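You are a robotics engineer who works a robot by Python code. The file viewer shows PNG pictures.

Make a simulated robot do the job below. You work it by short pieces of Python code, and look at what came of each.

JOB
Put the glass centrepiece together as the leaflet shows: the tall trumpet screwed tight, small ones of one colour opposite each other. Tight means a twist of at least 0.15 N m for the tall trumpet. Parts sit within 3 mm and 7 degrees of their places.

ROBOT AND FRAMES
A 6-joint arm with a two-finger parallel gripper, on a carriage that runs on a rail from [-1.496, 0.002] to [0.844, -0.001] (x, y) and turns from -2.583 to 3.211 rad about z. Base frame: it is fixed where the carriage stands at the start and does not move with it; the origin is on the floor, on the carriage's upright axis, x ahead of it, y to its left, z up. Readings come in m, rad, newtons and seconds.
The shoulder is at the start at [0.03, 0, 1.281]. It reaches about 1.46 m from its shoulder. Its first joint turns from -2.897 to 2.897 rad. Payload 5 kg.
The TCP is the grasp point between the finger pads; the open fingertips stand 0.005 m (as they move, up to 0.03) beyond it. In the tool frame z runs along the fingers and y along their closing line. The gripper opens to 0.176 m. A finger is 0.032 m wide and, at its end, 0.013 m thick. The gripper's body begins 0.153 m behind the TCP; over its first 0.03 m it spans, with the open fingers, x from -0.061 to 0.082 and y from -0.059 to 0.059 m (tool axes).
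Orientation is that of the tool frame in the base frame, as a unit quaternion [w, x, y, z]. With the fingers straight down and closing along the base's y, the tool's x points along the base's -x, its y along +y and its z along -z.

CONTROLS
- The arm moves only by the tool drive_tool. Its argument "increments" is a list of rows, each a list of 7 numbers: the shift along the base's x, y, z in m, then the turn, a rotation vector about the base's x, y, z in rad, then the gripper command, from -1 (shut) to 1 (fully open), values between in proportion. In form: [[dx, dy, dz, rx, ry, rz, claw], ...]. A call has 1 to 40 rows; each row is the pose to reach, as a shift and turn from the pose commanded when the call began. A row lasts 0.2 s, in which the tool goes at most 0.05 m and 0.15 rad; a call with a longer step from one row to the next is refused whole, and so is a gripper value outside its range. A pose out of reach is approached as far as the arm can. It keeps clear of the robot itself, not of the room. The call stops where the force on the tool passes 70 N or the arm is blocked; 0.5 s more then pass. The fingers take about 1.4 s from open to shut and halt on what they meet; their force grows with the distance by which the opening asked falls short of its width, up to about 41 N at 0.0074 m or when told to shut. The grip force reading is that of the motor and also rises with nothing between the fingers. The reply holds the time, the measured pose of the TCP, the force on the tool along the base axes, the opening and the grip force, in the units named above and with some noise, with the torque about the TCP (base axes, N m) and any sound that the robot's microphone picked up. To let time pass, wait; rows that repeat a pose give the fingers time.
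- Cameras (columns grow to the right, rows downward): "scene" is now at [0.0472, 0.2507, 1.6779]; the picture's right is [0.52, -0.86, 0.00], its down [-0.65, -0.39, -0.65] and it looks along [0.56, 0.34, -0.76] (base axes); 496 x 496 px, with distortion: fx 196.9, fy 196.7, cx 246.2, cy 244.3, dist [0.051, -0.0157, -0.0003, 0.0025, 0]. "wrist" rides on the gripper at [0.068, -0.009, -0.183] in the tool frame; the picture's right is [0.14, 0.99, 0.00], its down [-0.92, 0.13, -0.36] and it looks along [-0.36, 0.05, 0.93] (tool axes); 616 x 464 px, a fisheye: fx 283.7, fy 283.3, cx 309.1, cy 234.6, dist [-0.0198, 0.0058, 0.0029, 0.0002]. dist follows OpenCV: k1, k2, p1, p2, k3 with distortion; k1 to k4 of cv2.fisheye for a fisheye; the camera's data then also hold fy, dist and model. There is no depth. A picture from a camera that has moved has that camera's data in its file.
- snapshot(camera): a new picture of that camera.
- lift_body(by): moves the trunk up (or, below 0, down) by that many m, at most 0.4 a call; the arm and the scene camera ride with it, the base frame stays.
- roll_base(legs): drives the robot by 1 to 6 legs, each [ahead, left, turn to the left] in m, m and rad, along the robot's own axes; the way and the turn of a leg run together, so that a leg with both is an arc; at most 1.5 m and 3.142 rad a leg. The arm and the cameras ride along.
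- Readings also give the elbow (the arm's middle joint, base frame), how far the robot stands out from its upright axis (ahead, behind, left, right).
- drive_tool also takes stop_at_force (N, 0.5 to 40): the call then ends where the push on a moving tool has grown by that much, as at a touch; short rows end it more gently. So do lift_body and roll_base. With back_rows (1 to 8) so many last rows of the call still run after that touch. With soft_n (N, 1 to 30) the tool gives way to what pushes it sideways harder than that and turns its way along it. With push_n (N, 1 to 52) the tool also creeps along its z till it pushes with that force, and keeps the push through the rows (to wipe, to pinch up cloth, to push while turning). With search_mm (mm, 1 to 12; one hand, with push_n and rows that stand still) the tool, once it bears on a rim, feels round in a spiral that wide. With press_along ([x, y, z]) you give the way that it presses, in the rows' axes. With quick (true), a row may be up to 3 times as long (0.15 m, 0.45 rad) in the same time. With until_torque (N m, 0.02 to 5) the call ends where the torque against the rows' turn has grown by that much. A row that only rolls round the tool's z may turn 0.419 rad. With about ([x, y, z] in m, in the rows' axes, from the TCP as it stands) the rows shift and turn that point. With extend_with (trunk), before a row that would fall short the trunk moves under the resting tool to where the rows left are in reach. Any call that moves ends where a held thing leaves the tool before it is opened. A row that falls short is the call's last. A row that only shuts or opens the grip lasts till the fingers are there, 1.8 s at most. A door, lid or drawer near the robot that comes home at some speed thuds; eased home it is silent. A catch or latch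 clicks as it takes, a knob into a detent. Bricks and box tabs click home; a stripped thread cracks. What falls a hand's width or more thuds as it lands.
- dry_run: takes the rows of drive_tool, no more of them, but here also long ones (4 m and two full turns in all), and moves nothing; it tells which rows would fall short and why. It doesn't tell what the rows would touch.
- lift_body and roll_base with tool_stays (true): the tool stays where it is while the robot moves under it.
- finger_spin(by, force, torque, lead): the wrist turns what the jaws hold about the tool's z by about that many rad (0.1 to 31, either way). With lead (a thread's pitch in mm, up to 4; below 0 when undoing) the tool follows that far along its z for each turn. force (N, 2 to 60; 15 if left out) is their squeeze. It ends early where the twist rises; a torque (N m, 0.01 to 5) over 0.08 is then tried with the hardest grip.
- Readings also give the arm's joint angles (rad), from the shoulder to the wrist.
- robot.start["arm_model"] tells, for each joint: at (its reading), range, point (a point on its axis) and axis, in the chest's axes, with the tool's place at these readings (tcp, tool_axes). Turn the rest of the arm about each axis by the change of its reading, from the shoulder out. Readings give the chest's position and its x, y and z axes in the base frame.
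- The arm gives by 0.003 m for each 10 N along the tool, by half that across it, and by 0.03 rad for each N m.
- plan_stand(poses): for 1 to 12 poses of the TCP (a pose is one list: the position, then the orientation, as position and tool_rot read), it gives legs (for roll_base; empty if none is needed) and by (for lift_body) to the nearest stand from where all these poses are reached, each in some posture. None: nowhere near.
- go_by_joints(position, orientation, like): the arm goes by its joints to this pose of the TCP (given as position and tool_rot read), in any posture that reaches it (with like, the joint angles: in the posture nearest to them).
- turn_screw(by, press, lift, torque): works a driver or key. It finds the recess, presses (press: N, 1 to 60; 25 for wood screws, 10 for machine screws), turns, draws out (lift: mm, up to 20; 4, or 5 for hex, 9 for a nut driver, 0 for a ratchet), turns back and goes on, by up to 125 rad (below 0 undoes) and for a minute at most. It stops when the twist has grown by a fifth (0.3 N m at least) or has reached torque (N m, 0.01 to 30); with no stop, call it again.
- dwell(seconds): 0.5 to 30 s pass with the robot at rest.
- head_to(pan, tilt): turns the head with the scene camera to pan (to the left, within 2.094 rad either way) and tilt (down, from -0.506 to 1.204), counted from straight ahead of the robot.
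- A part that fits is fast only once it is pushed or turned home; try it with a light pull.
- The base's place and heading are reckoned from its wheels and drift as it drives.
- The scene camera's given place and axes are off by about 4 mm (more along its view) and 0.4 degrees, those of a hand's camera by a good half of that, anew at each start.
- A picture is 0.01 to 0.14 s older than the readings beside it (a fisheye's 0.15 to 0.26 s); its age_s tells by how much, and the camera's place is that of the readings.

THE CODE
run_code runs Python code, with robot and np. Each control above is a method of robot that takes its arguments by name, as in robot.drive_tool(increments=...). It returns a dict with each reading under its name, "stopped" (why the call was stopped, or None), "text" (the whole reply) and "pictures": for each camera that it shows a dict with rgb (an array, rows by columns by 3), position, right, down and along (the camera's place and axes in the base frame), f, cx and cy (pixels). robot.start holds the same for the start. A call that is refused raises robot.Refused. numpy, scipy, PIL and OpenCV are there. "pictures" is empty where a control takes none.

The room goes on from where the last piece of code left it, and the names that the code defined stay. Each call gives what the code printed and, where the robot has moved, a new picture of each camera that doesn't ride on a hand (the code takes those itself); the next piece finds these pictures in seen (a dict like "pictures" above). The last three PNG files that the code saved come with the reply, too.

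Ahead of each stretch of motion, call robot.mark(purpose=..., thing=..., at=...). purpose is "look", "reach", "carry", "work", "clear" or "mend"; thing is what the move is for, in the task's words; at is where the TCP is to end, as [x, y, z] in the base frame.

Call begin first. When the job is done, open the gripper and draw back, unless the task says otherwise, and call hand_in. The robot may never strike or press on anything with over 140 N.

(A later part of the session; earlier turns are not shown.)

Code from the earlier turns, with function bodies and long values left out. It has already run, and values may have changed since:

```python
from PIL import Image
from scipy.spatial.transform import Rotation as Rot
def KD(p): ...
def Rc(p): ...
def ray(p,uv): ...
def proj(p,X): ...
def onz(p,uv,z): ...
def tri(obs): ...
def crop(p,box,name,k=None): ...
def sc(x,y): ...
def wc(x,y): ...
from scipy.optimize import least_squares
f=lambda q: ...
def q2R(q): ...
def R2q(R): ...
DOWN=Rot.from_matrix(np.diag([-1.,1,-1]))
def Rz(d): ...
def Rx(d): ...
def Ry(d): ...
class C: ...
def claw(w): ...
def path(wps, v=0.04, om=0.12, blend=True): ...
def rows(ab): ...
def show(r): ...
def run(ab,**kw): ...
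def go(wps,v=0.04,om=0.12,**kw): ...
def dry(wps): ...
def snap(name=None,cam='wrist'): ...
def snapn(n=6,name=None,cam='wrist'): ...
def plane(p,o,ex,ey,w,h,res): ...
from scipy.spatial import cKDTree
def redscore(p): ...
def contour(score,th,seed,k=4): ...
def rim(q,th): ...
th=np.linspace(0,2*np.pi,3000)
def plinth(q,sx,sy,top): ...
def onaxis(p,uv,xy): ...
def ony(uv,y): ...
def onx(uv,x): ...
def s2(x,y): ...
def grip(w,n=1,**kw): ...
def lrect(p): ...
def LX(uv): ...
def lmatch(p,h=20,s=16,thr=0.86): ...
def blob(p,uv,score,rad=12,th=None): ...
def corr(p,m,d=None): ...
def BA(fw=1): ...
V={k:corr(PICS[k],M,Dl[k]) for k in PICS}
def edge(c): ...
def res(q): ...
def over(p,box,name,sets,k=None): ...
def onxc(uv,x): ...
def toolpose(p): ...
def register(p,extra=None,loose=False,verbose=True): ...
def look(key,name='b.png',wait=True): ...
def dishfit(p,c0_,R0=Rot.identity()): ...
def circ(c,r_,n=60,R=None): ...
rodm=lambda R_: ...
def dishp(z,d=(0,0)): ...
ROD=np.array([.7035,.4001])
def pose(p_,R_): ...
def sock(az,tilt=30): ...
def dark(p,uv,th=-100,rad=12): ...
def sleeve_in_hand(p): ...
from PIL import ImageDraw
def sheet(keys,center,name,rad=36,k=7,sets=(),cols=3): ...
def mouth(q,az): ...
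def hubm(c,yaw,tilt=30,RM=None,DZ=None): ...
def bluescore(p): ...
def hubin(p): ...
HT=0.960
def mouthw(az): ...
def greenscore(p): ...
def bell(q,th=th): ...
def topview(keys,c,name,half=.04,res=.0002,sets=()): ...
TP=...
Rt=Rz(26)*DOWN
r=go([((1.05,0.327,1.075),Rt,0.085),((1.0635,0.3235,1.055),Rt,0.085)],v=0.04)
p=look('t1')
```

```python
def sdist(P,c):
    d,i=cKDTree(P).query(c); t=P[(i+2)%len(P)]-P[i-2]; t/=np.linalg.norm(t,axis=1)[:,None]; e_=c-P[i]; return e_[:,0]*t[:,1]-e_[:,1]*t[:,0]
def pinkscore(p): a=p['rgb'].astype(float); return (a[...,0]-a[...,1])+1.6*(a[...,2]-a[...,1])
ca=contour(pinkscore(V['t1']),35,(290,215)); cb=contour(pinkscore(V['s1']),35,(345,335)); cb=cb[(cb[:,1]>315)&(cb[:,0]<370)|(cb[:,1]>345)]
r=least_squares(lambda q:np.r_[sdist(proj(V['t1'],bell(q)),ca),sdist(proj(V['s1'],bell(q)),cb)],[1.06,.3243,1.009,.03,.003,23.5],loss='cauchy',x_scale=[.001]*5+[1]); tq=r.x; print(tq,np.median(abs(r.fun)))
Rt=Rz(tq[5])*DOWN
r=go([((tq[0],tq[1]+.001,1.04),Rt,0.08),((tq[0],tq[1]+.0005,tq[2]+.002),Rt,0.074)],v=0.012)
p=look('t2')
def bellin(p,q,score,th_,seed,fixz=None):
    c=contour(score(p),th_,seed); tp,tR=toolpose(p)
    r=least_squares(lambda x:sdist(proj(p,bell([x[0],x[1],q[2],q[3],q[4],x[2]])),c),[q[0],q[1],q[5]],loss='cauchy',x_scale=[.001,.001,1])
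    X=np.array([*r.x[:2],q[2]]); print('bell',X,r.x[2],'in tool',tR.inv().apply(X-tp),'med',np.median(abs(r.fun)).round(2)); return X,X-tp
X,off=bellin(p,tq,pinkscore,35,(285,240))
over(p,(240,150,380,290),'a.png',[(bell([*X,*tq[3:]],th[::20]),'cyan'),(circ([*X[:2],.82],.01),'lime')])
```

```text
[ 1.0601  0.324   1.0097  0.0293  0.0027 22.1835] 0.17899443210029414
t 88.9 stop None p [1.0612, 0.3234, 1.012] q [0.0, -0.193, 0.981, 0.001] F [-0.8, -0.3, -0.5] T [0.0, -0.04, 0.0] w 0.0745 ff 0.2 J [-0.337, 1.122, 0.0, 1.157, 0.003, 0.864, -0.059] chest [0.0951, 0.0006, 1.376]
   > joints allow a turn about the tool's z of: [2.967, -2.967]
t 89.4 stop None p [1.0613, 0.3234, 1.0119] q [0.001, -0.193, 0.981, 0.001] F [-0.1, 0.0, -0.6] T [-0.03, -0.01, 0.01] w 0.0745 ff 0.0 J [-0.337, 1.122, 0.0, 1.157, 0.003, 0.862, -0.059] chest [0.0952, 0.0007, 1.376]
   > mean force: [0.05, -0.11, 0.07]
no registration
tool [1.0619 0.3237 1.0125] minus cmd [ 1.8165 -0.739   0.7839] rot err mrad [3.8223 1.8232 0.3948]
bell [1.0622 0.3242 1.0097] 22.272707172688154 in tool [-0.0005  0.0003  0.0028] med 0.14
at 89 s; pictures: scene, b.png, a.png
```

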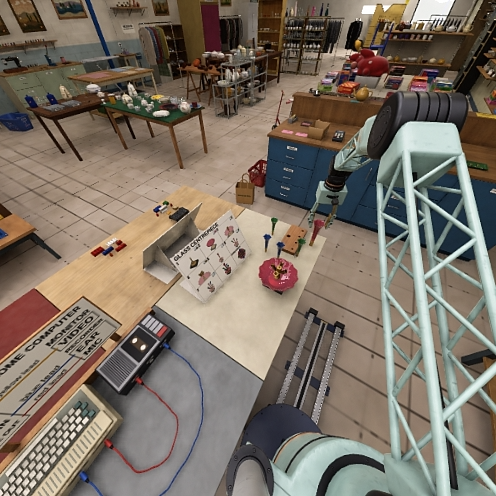

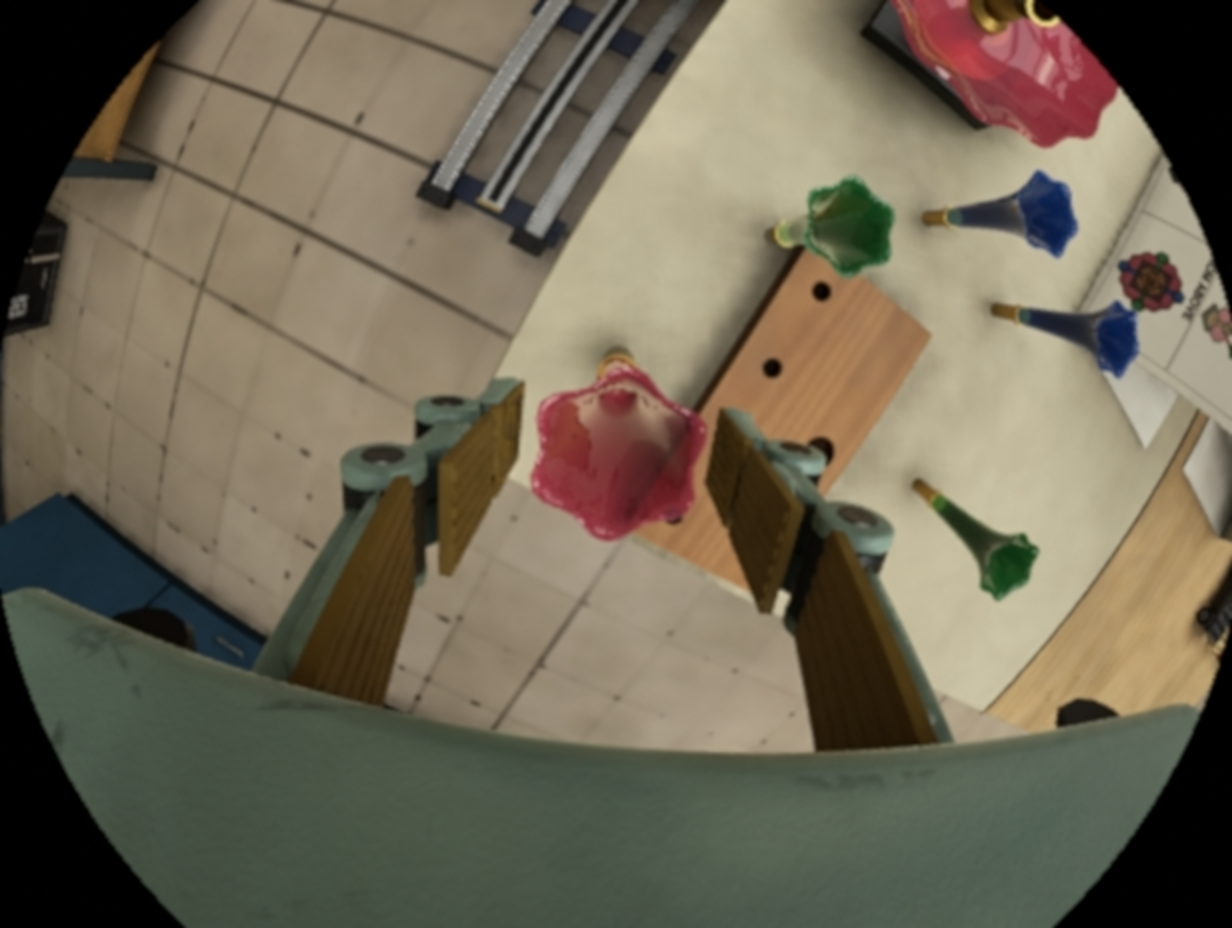

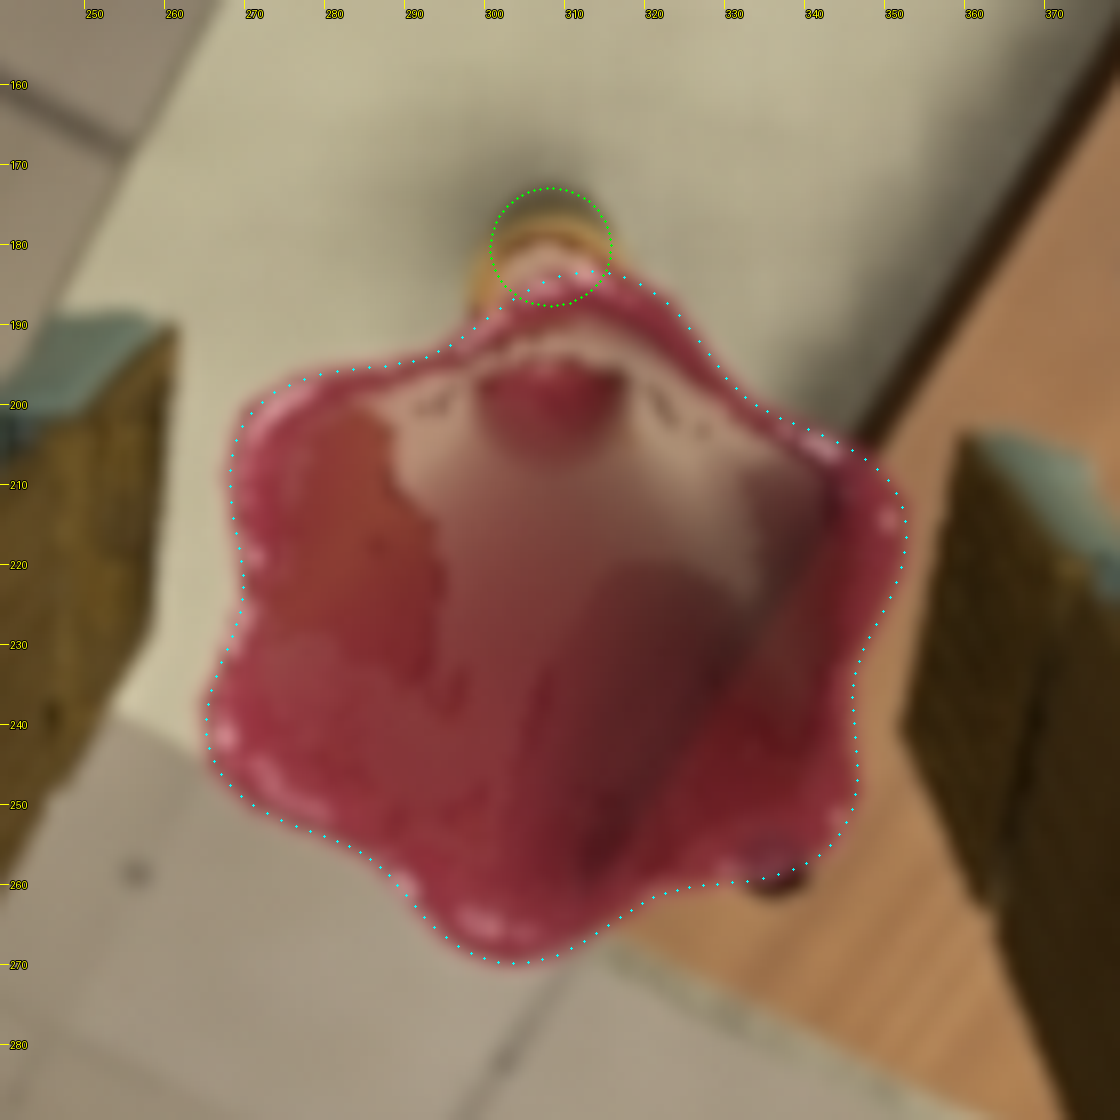

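```python
r=run([(C.p,C.R,0.066),(C.p,C.R,0.060),(C.p,C.R,0.054)])
p=look('t3',wait=False)
X,off=bellin(p,tq,pinkscore,35,(285,240))
over(p,(240,150,380,290),'a.png',[(bell([*X,*tq[3:]],th[::20]),'cyan'),(circ([*X[:2],.82],.01),'lime')])
```

```text
t 90.9 stop None p [1.0613, 0.3233, 1.012] q [0.001, -0.193, 0.981, 0.001] F [-0.3, 0.2, 0.2] T [-0.03, 0.0, 0.02] w 0.0585 ff 19.7 J [-0.337, 1.122, 0.0, 1.157, 0.003, 0.862, -0.059] chest [0.0952, 0.0007, 1.376]
   > mean force: [0.12, 0.0, 0.03]
   > joints allow a turn about the tool's z of: [2.967, -2.967]
no registration
tool [1.0618 0.3237 1.0126] minus cmd [ 1.7288 -0.788   0.8786] rot err mrad [3.5726 1.7665 0.3388]
bell [1.0623 0.3237 1.0097] 22.211862403341133 in tool [-0.0005 -0.0002  0.0029] med 0.29
at 91 s; pictures: scene, b.png, a.png
```

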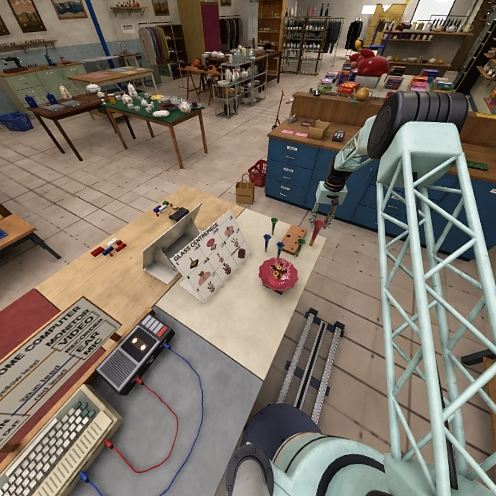

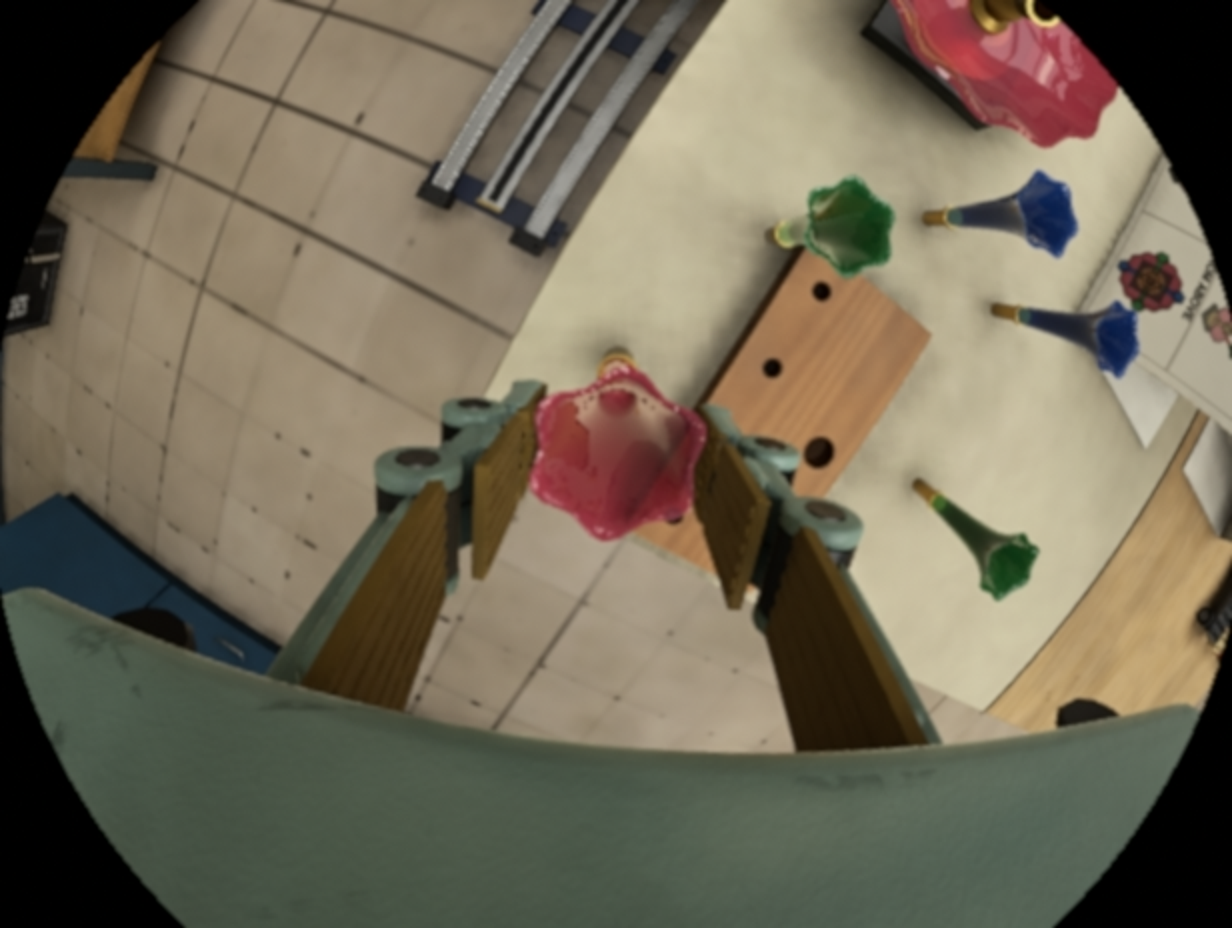

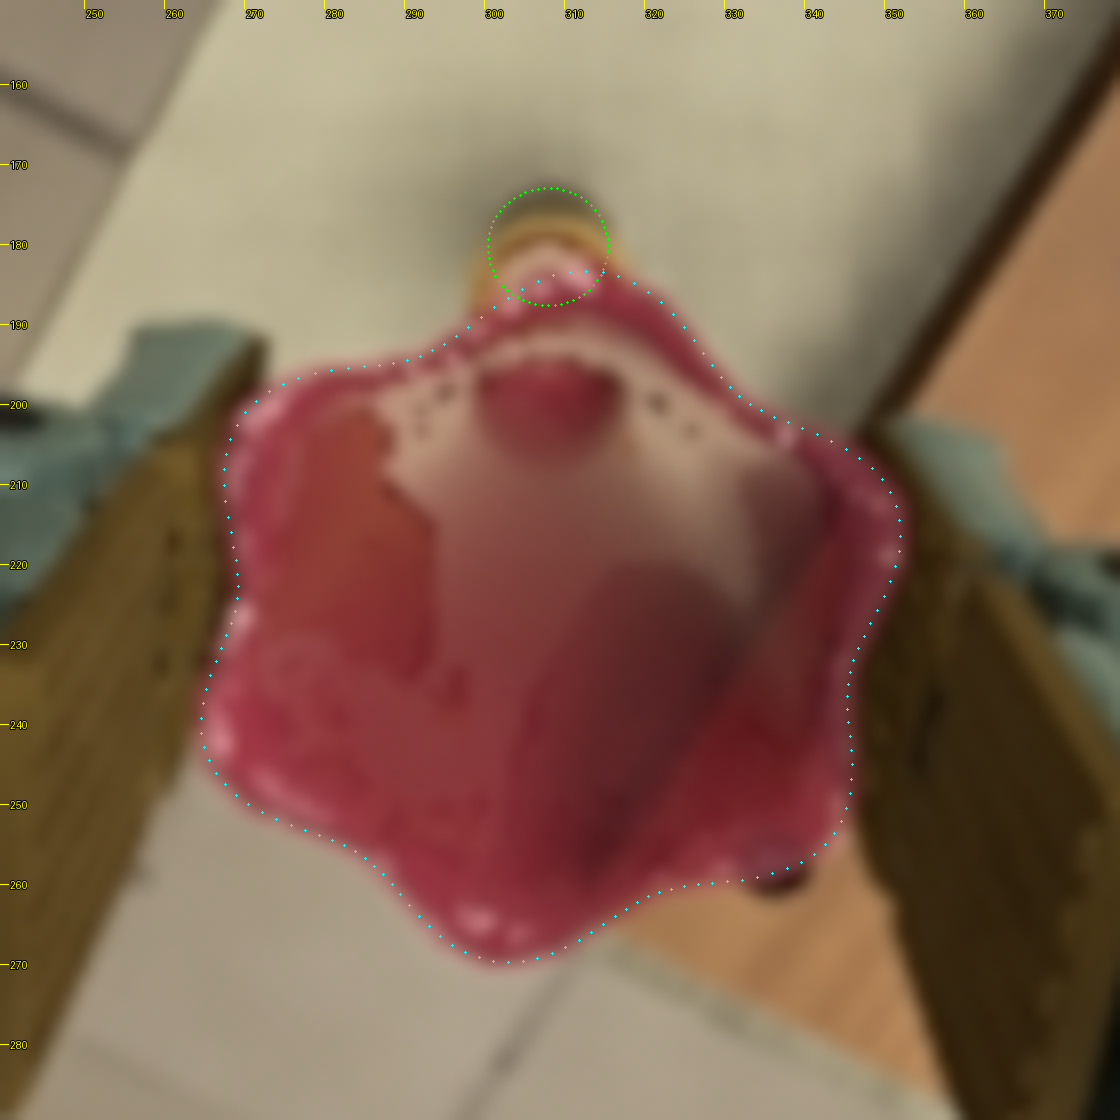

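```python
tp,tR=toolpose(V['t3']); tip_t=tR.inv().apply(np.array([X[0],X[1],.820])-tp); print(tip_t)
R180=Rz(180)*DOWN
wp=[((1.058,0.325,1.19),Rt,None),((0.88,0.365,1.205),Rz(100)*DOWN,None),((*ROD,1.205),R180,None),((*ROD,1.172),R180,None)]
dry(wp)
robot.mark(purpose='carry',thing='tall trumpet',at=[*ROD,1.158])
r=go(wp,v=0.025,om=0.14)
p=look('t4'); tp,tR=toolpose(p); tip=tp+tR.apply(tip_t); print('tip',tip)
over(p,(265,135,355,225),'a.png',[(circ(tip,.01),'lime'),(hubm([*ROD,HT],-.3,34),'cyan')])
crop(V['t3'],(265,135,355,225),'c.png')
```

```text
[-0.0005 -0.0009  0.1926]
every row is in reach
t 97.5 stop None p [0.7037, 0.3983, 1.1716] q [0.001, 1.0, 0.0, -0.001] F [-0.1, 0.2, -1.2] T [-0.01, 0.04, -0.02] w 0.0585 ff 19.6 J [-0.607, 0.621, 0.0, 1.955, -0.002, 0.569, -2.536] chest [0.0952, 0.0006, 1.376]
   > joints allow a turn about the tool's z of: [5.411, -0.349]
t 98.0 stop None p [0.7037, 0.3986, 1.1714] q [0.002, 1.0, 0.0, -0.001] F [0.4, 0.0, -0.9] T [-0.02, -0.01, 0.0] w 0.0585 ff 19.5 J [-0.609, 0.621, 0.0, 1.955, -0.003, 0.569, -2.534] chest [0.0953, 0.0008, 1.376]
   > mean force: [-0.01, -0.13, -1.33]
reg 24 [-0.2 -0.4  0.3 -0.1 -1.   2.1] rms 0.14
tool [0.7025 0.3992 1.1725] minus cmd [-1.027  -0.8878  0.4711] rot err mrad [-4.133   0.0941 -1.0514]
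tip [0.7019 0.3993 0.9799]
at 98 s; pictures: scene, b.png, a.png, c.png
```

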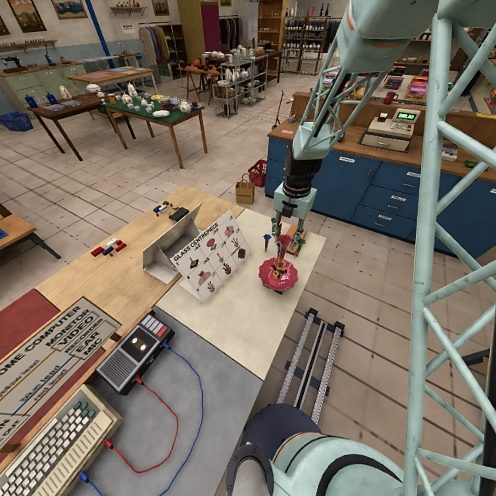

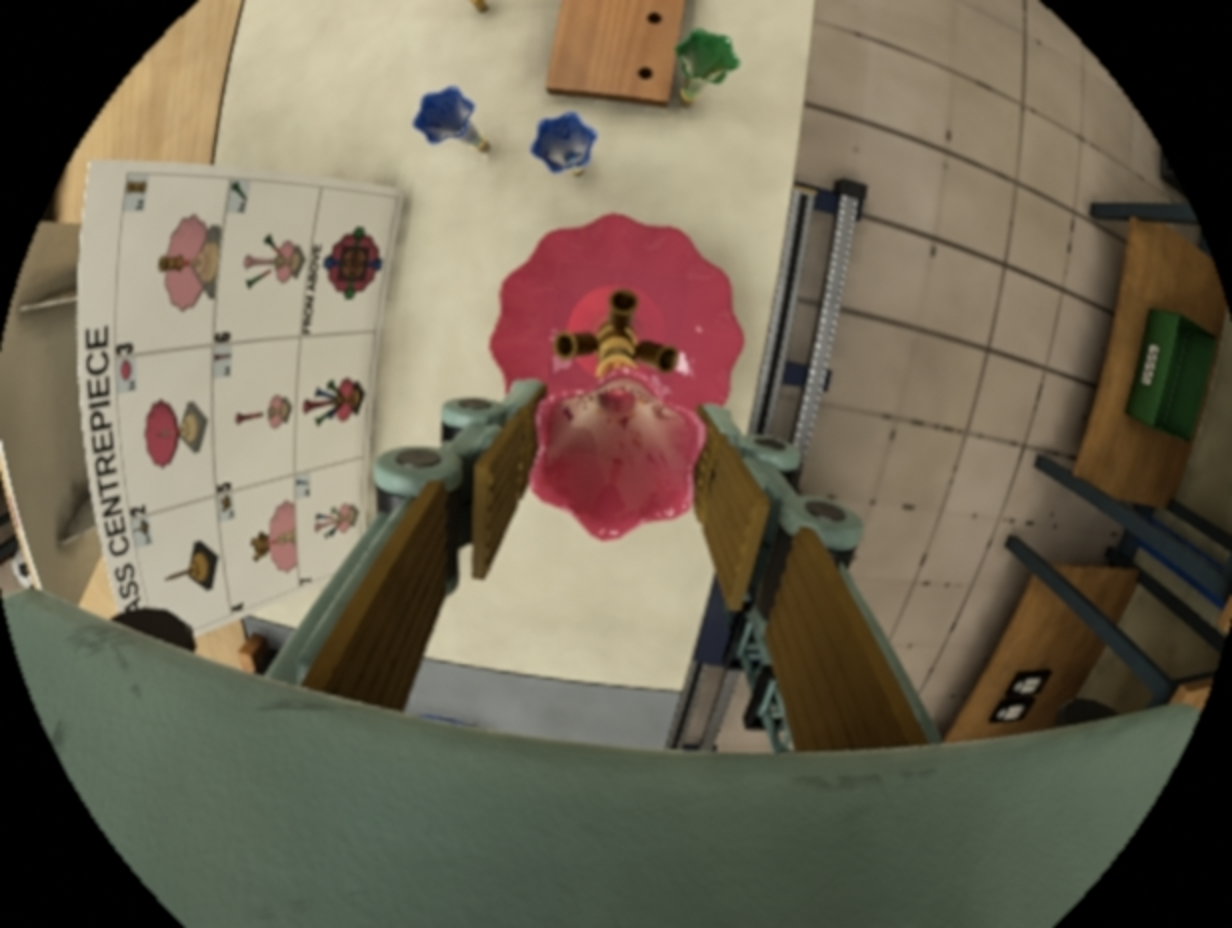

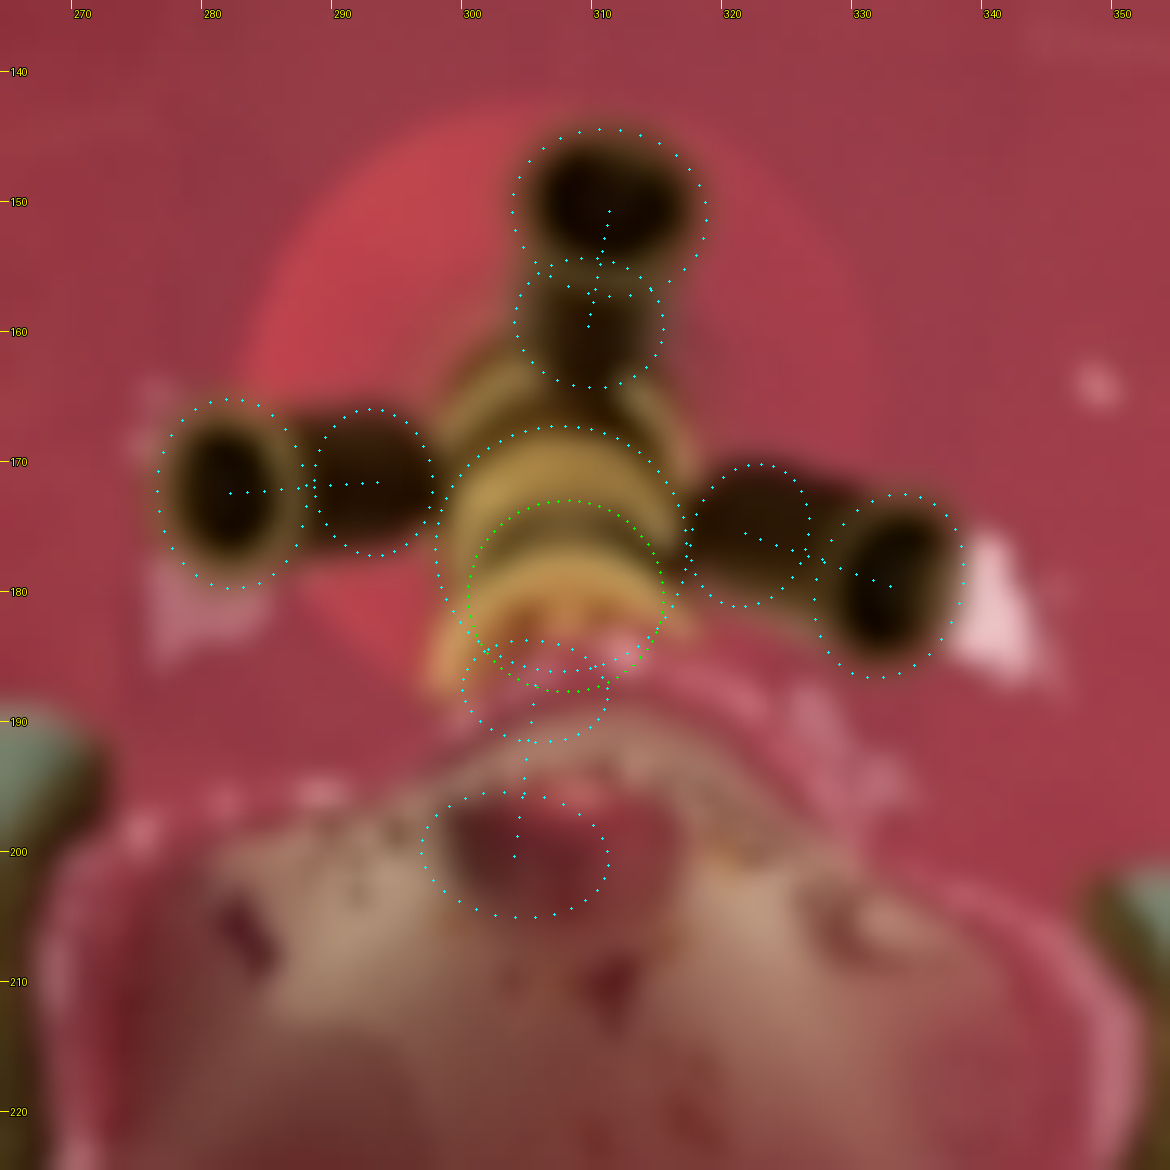

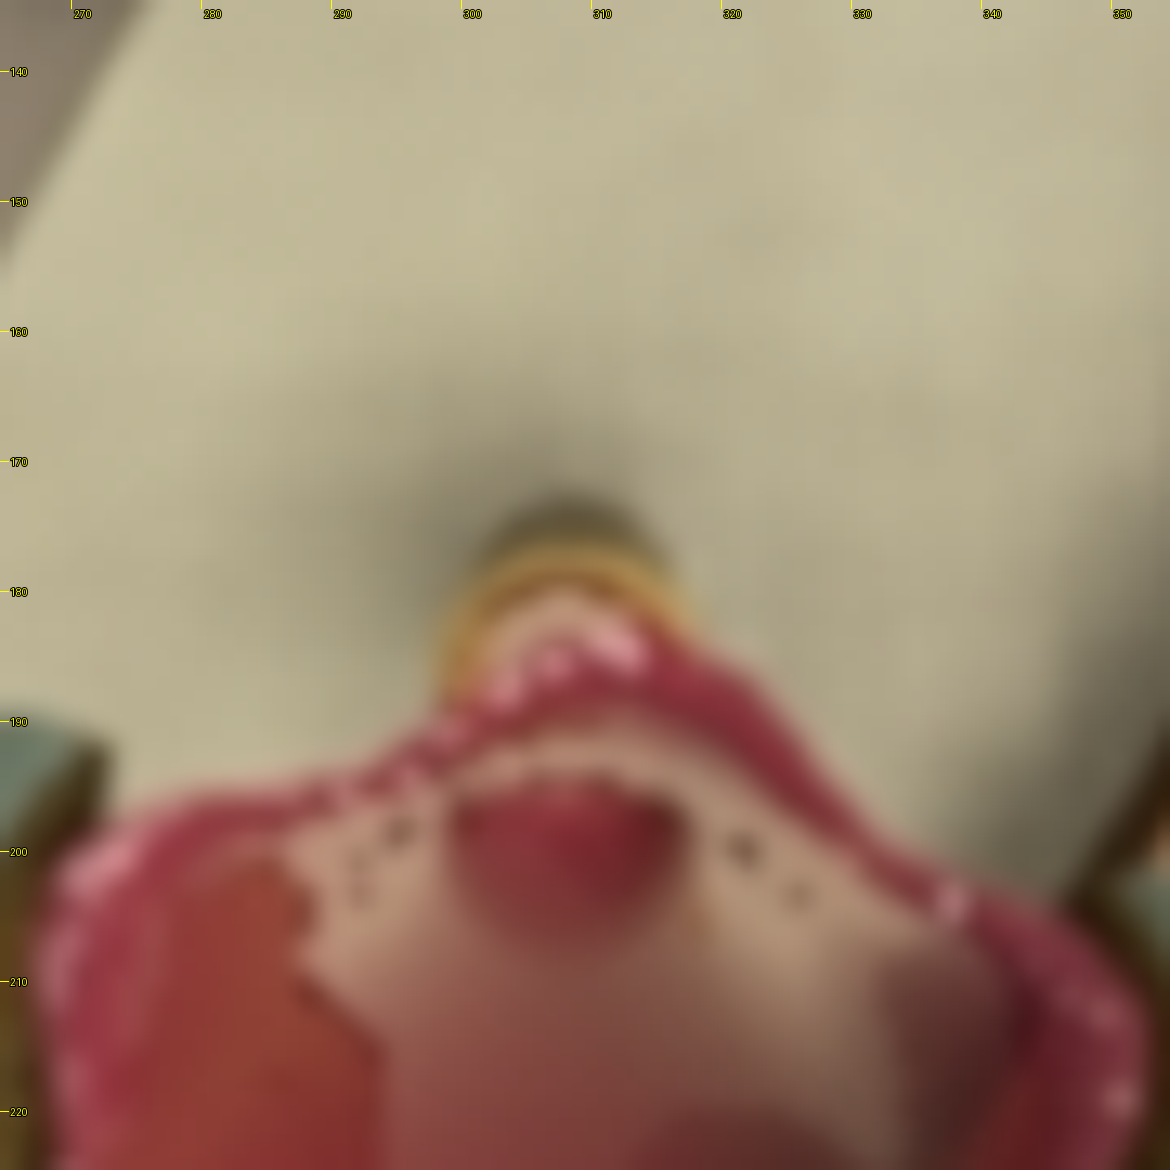

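```python
xy=ROD+[.0013,.0004]
r=go([((*xy,1.169),R180,None),((*xy,1.152),R180,None)],v=0.0015,stop_at_force=3)
p=look('t5'); tp,tR=toolpose(p); tip=tp+tR.apply(tip_t); print('tip',tip)
over(p,(265,135,355,225),'a.png',[(circ(tip,.01),'lime'),(hubm([*ROD,HT],-.3,34),'cyan')])
```

```text
t 100.2 stop stopped in row 8: the force on the tool changed by as much as was asked; the commanded pose now lies on the row's line, as far along as the tool got p [0.7062, 0.3997, 1.1661] q [0.001, 1.0, 0.0, -0.001] F [0.2, -0.3, -0.2] T [-0.01, 0.0, 0.02] w 0.0585 ff 18.9 J [-0.609, 0.63, 0.0, 1.953, -0.003, 0.56, -2.536] chest [0.0953, 0.0008, 1.3759]
   > joints allow a turn about the tool's z of: [5.411, -0.349]
   > stopped in row 8: the force on the tool changed by as much as was asked; the commanded pose now lies on the row's line, as far along as the tool got
t 100.7 stop None p [0.7061, 0.3997, 1.1661] q [0.001, 1.0, 0.0, 0.0] F [-0.5, 0.1, -0.8] T [0.01, 0.01, 0.05] w 0.0585 ff 19.7 J [-0.609, 0.63, 0.0, 1.955, -0.003, 0.559, -2.534] chest [0.0952, 0.0007, 1.376]
   > mean force: [-0.08, 0.22, 0.15]
reg 24 [-0.2  0.5  0.9  2.1 -1.2  1.4] rms 0.14
tool [0.7042 0.3999 1.1657] minus cmd [-1.9681  0.2204 -0.4177] rot err mrad [-0.7462 -1.4534 -0.3134]
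tip [0.7036 0.4003 0.9731]
at 101 s; pictures: scene, b.png, a.png
```

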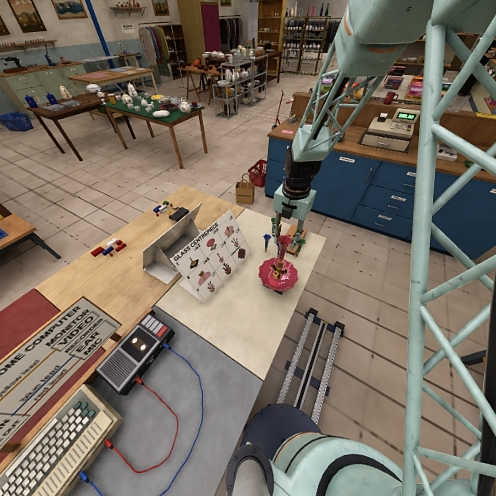

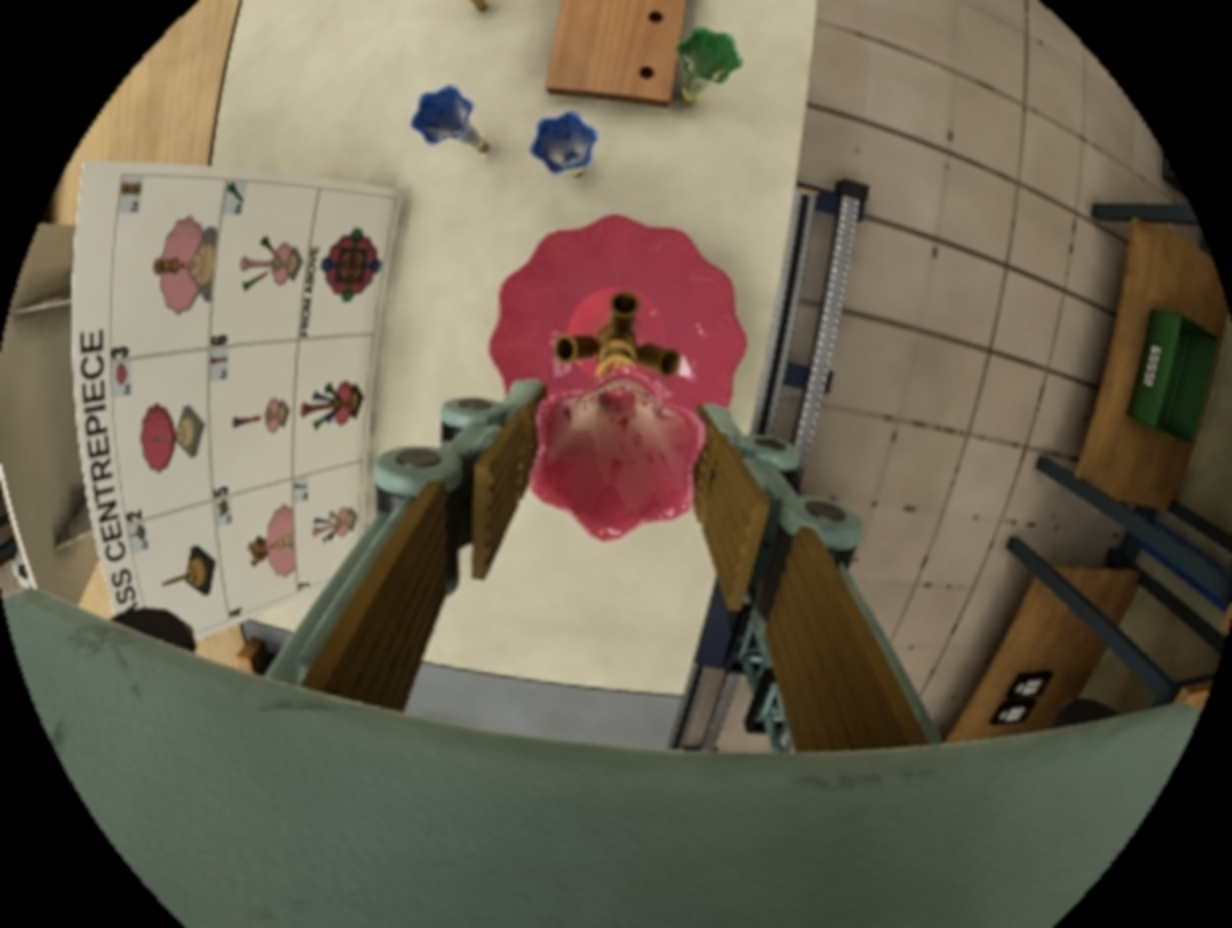

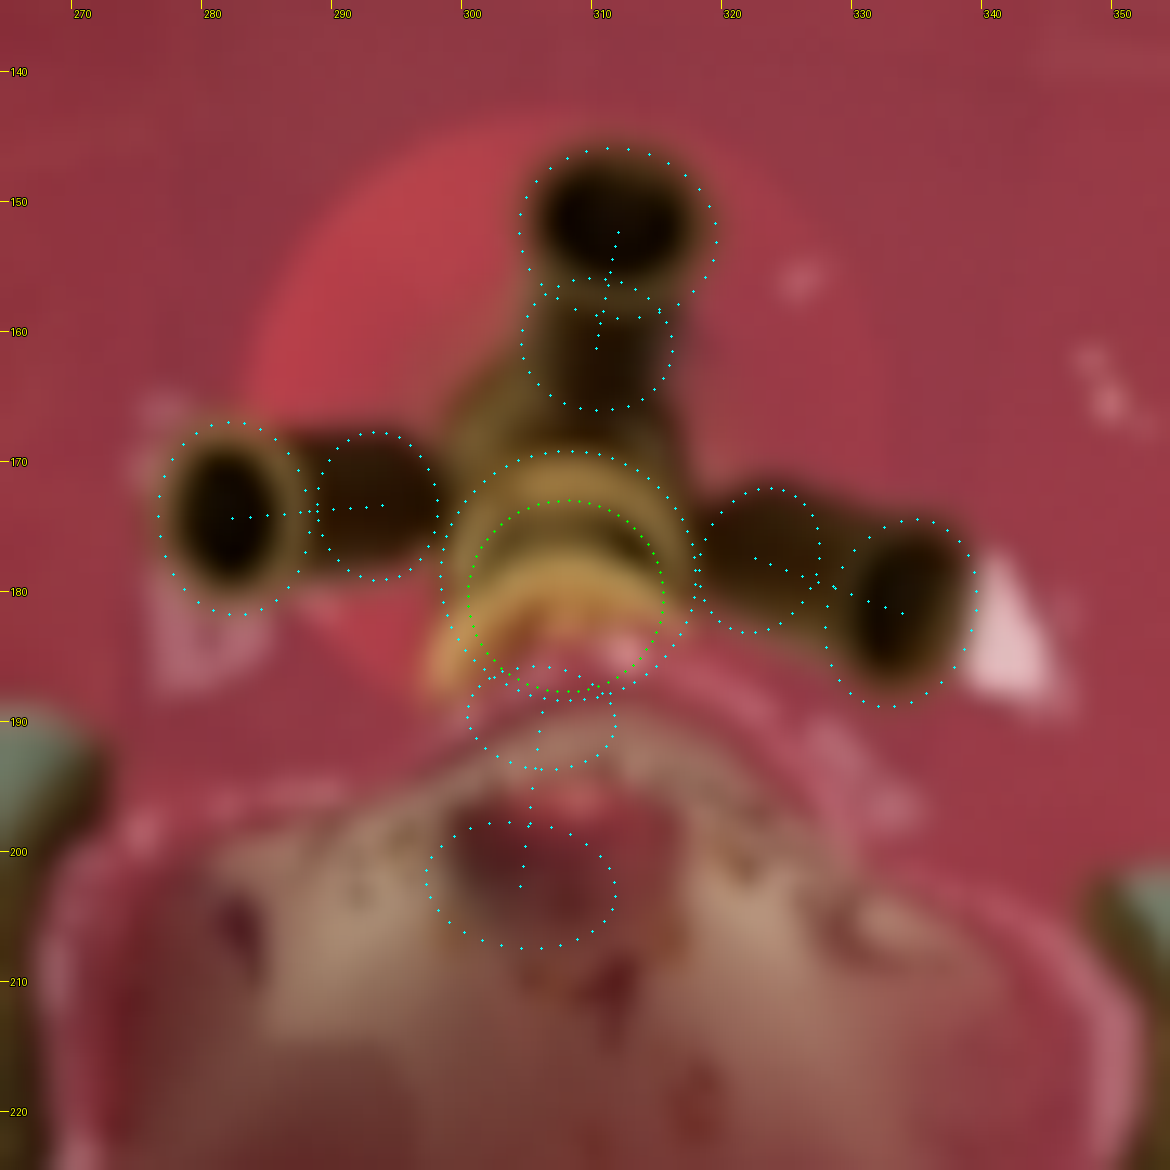

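```python
from scipy.ndimage import map_coordinates
def edgefit(p,c,r0,angs,sign,w=.002,R=None,fixr=None,ch=1):
    g=p['rgb'][...,ch].astype(float); rs=np.arange(r0-w,r0+w,.00005); P=[]; R=R or Rot.identity()
    for a in np.radians(angs):
        d=np.array([np.cos(a),np.sin(a),0]); uv=proj(p,np.array(c)+R.apply(rs[:,None]*d)); v=map_coordinates(g,[uv[:,1],uv[:,0]],order=3)
        gr=sign*np.gradient(v); wt=np.maximum(gr-.6*gr.max(),0)
        if wt.sum()>0: P.append((wt@rs)/wt.sum()*d[:2])
    P=np.array(P)*1e3; r=least_squares(lambda x:np.linalg.norm(P-x[:2],axis=1)-(x[2] if fixr is None else fixr*1e3),[0,0,r0*1e3],loss='soft_l1',f_scale=.15)
    return r.x.round(2),np.std(r.fun).round(2)
for k,sg in(('t3',1),('t4',1),('t5',1)):
    p=V[k]; tp,tR=toolpose(p); c=tp+tR.apply([0,0,.1926])
    print(k,'ferrule (tool xy)',edgefit(p,c,.010,np.arange(-50,51,5),sg,R=tR),edgefit(p,c,.010,np.arange(-50,51,5),sg,R=tR,fixr=.010))
    c=tp+tR.apply([0,0,.1626]); print('   collar',edgefit(p,c,.012,np.arange(-45,46,5),-1,R=tR),edgefit(p,c,.012,np.arange(-45,46,5),-1,R=tR,fixr=.012))
for k in('m1','h7'): print(k,'hub top',edgefit(V[k],[*ROD,HT],.0125,np.arange(0,360,10),-1))
for k in('t4','t5'):
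    p=V[k]; print(k,'hub top',edgefit(p,[*ROD,HT],.0125,np.arange(-80,81,5),-1),edgefit(p,[*ROD,HT],.0125,np.arange(-80,81,5),-1,fixr=.0125),toolpose(p)[0]+toolpose(p)[1].apply([0,0,.1926]))
tl=np.array([1.061,.324])
fm=np.vstack([circ([*tl,.82],.01),circ([*tl,.85],.012)])
sheet(['s2','m1','h1'],[*tl,.84],'a.png',rad=28,k=9,sets=[(fm,'cyan')])
```

```text
t3 ferrule (tool xy) (array([-0.23, -0.25, 10.29]), np.float64(0.11)) (array([ 0.09, -0.25, 10.  ]), np.float64(0.11))
   collar (array([-0.23, -0.29, 10.58]), np.float64(0.05)) (array([-1.76, -0.26, 12.  ]), np.float64(0.12))
t4 ferrule (tool xy) (array([-1.14, -0.95, 10.89]), np.float64(0.1)) (array([-0.14, -0.84, 10.  ]), np.float64(0.15))
   collar (array([-0.91,  0.05, 11.19]), np.float64(0.05)) (array([-1.79,  0.04, 12.  ]), np.float64(0.09))
t5 ferrule (tool xy) (array([-1.25, -0.65, 10.4 ]), np.float64(0.11)) (array([-0.8 , -0.61, 10.  ]), np.float64(0.12))
   collar (array([-1.46,  0.03, 11.65]), np.float64(0.17)) (array([-1.83,  0.06, 12.  ]), np.float64(0.17))
m1 hub top (array([ 0.84, -0.2 , 12.22]), np.float64(0.2))
h7 hub top (array([ 0.47,  0.05, 12.11]), np.float64(0.19))
t4 hub top (array([-0.32, -0.05, 12.81]), np.float64(0.33)) (array([ 0.05, -0.07, 12.5 ]), np.float64(0.35)) [0.7025 0.3984 0.9799]
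t5 hub top (array([-0.45, -0.06, 13.43]), np.float64(0.23)) (array([ 0.64, -0.16, 12.5 ]), np.float64(0.37)) [0.7041 0.3994 0.9731]
at 101 s; pictures: a.png
```

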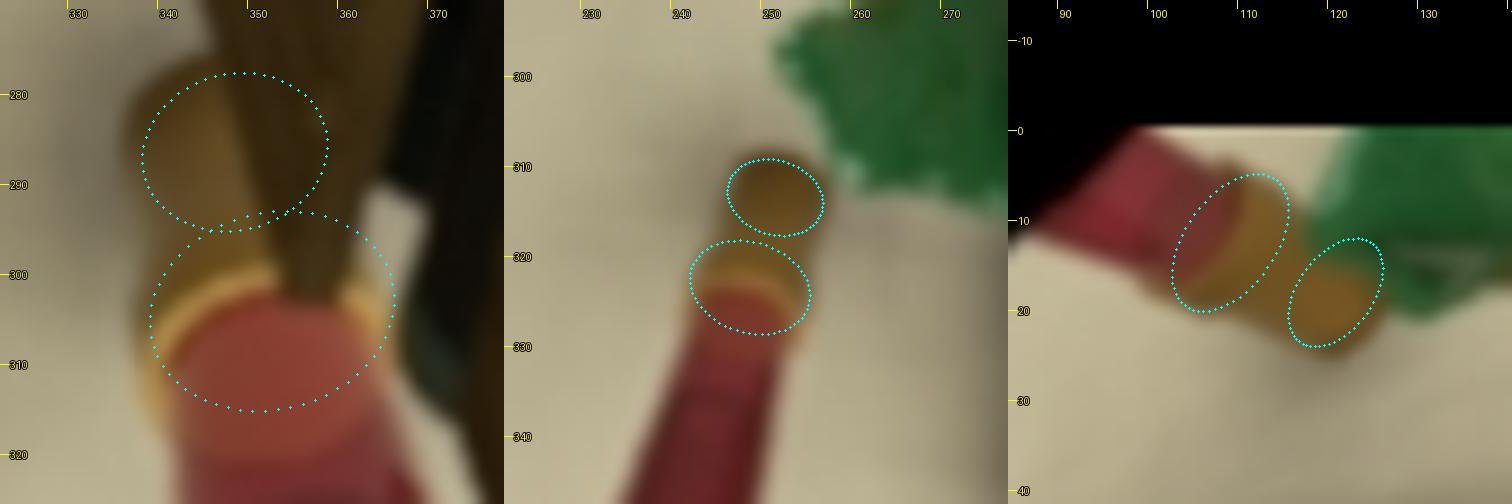

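```python
C.p=np.array([*xy,1.166]); C.R=R180; tip_t=np.array([-.0008,0,.1926]); ROD=np.array([.7040,.4001])
xy=xy+[.0009,.0009]
r=run([(np.array([*xy,z]),R180,C.w) for z in(1.168,1.1675,1.1665,1.1655,1.1645,1.163,1.1615,1.16,1.1585,1.157,1.1555,1.154)],stop_at_force=4)
p=look('t6'); tp,tR=toolpose(p); tip=tp+tR.apply(tip_t); print('tip',tip)
print('collar',edgefit(p,tp+tR.apply([0,0,.1626]),.012,np.arange(-45,46,5),-1,R=tR,fixr=.012))
over(p,(265,135,355,225),'a.png',[(circ(tip,.0108),'lime'),(hubm([*ROD,HT],-.3,34),'cyan')])
```

```text
t 102.5 stop stopped in row 7: the force on the tool changed by as much as was asked; the commanded pose now lies on the row's line, as far along as the tool got p [0.705, 0.4024, 1.1647] q [0.001, 1.0, 0.0, 0.0] F [0.4, 0.3, -0.2] T [0.03, -0.02, 0.0] w 0.0585 ff 19.1 J [-0.611, 0.632, 0.0, 1.951, -0.003, 0.56, -2.534] chest [0.0952, 0.0007, 1.3759]
   > joints allow a turn about the tool's z of: [5.411, -0.349]
   > stopped in row 7: the force on the tool changed by as much as was asked; the commanded pose now lies on the row's line, as far along as the tool got
t 103.1 stop None p [0.7059, 0.4011, 1.1656] q [-0.001, 1.0, 0.0, -0.001] F [0.4, -0.5, 0.1] T [0.13, -0.02, -0.02] w 0.0585 ff 19.4 J [-0.607, 0.632, 0.0, 1.951, 0.003, 0.559, -2.541] chest [0.0953, 0.0006, 1.376]
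   > mean force: [-0.03, 0.34, 0.41]
reg 24 [-0.2  0.4 -0.2  0.3 -1.9  1. ] rms 0.15
tool [0.705  0.4008 1.1655] minus cmd [-0.017  -1.6115  0.8492] rot err mrad [ 1.4148  0.8564 -0.2971]
tip [0.704  0.4007 0.9729]
collar (array([-1.93, -0.11, 12.  ]), np.float64(0.16))
at 103 s; pictures: scene, b.png, a.png
```

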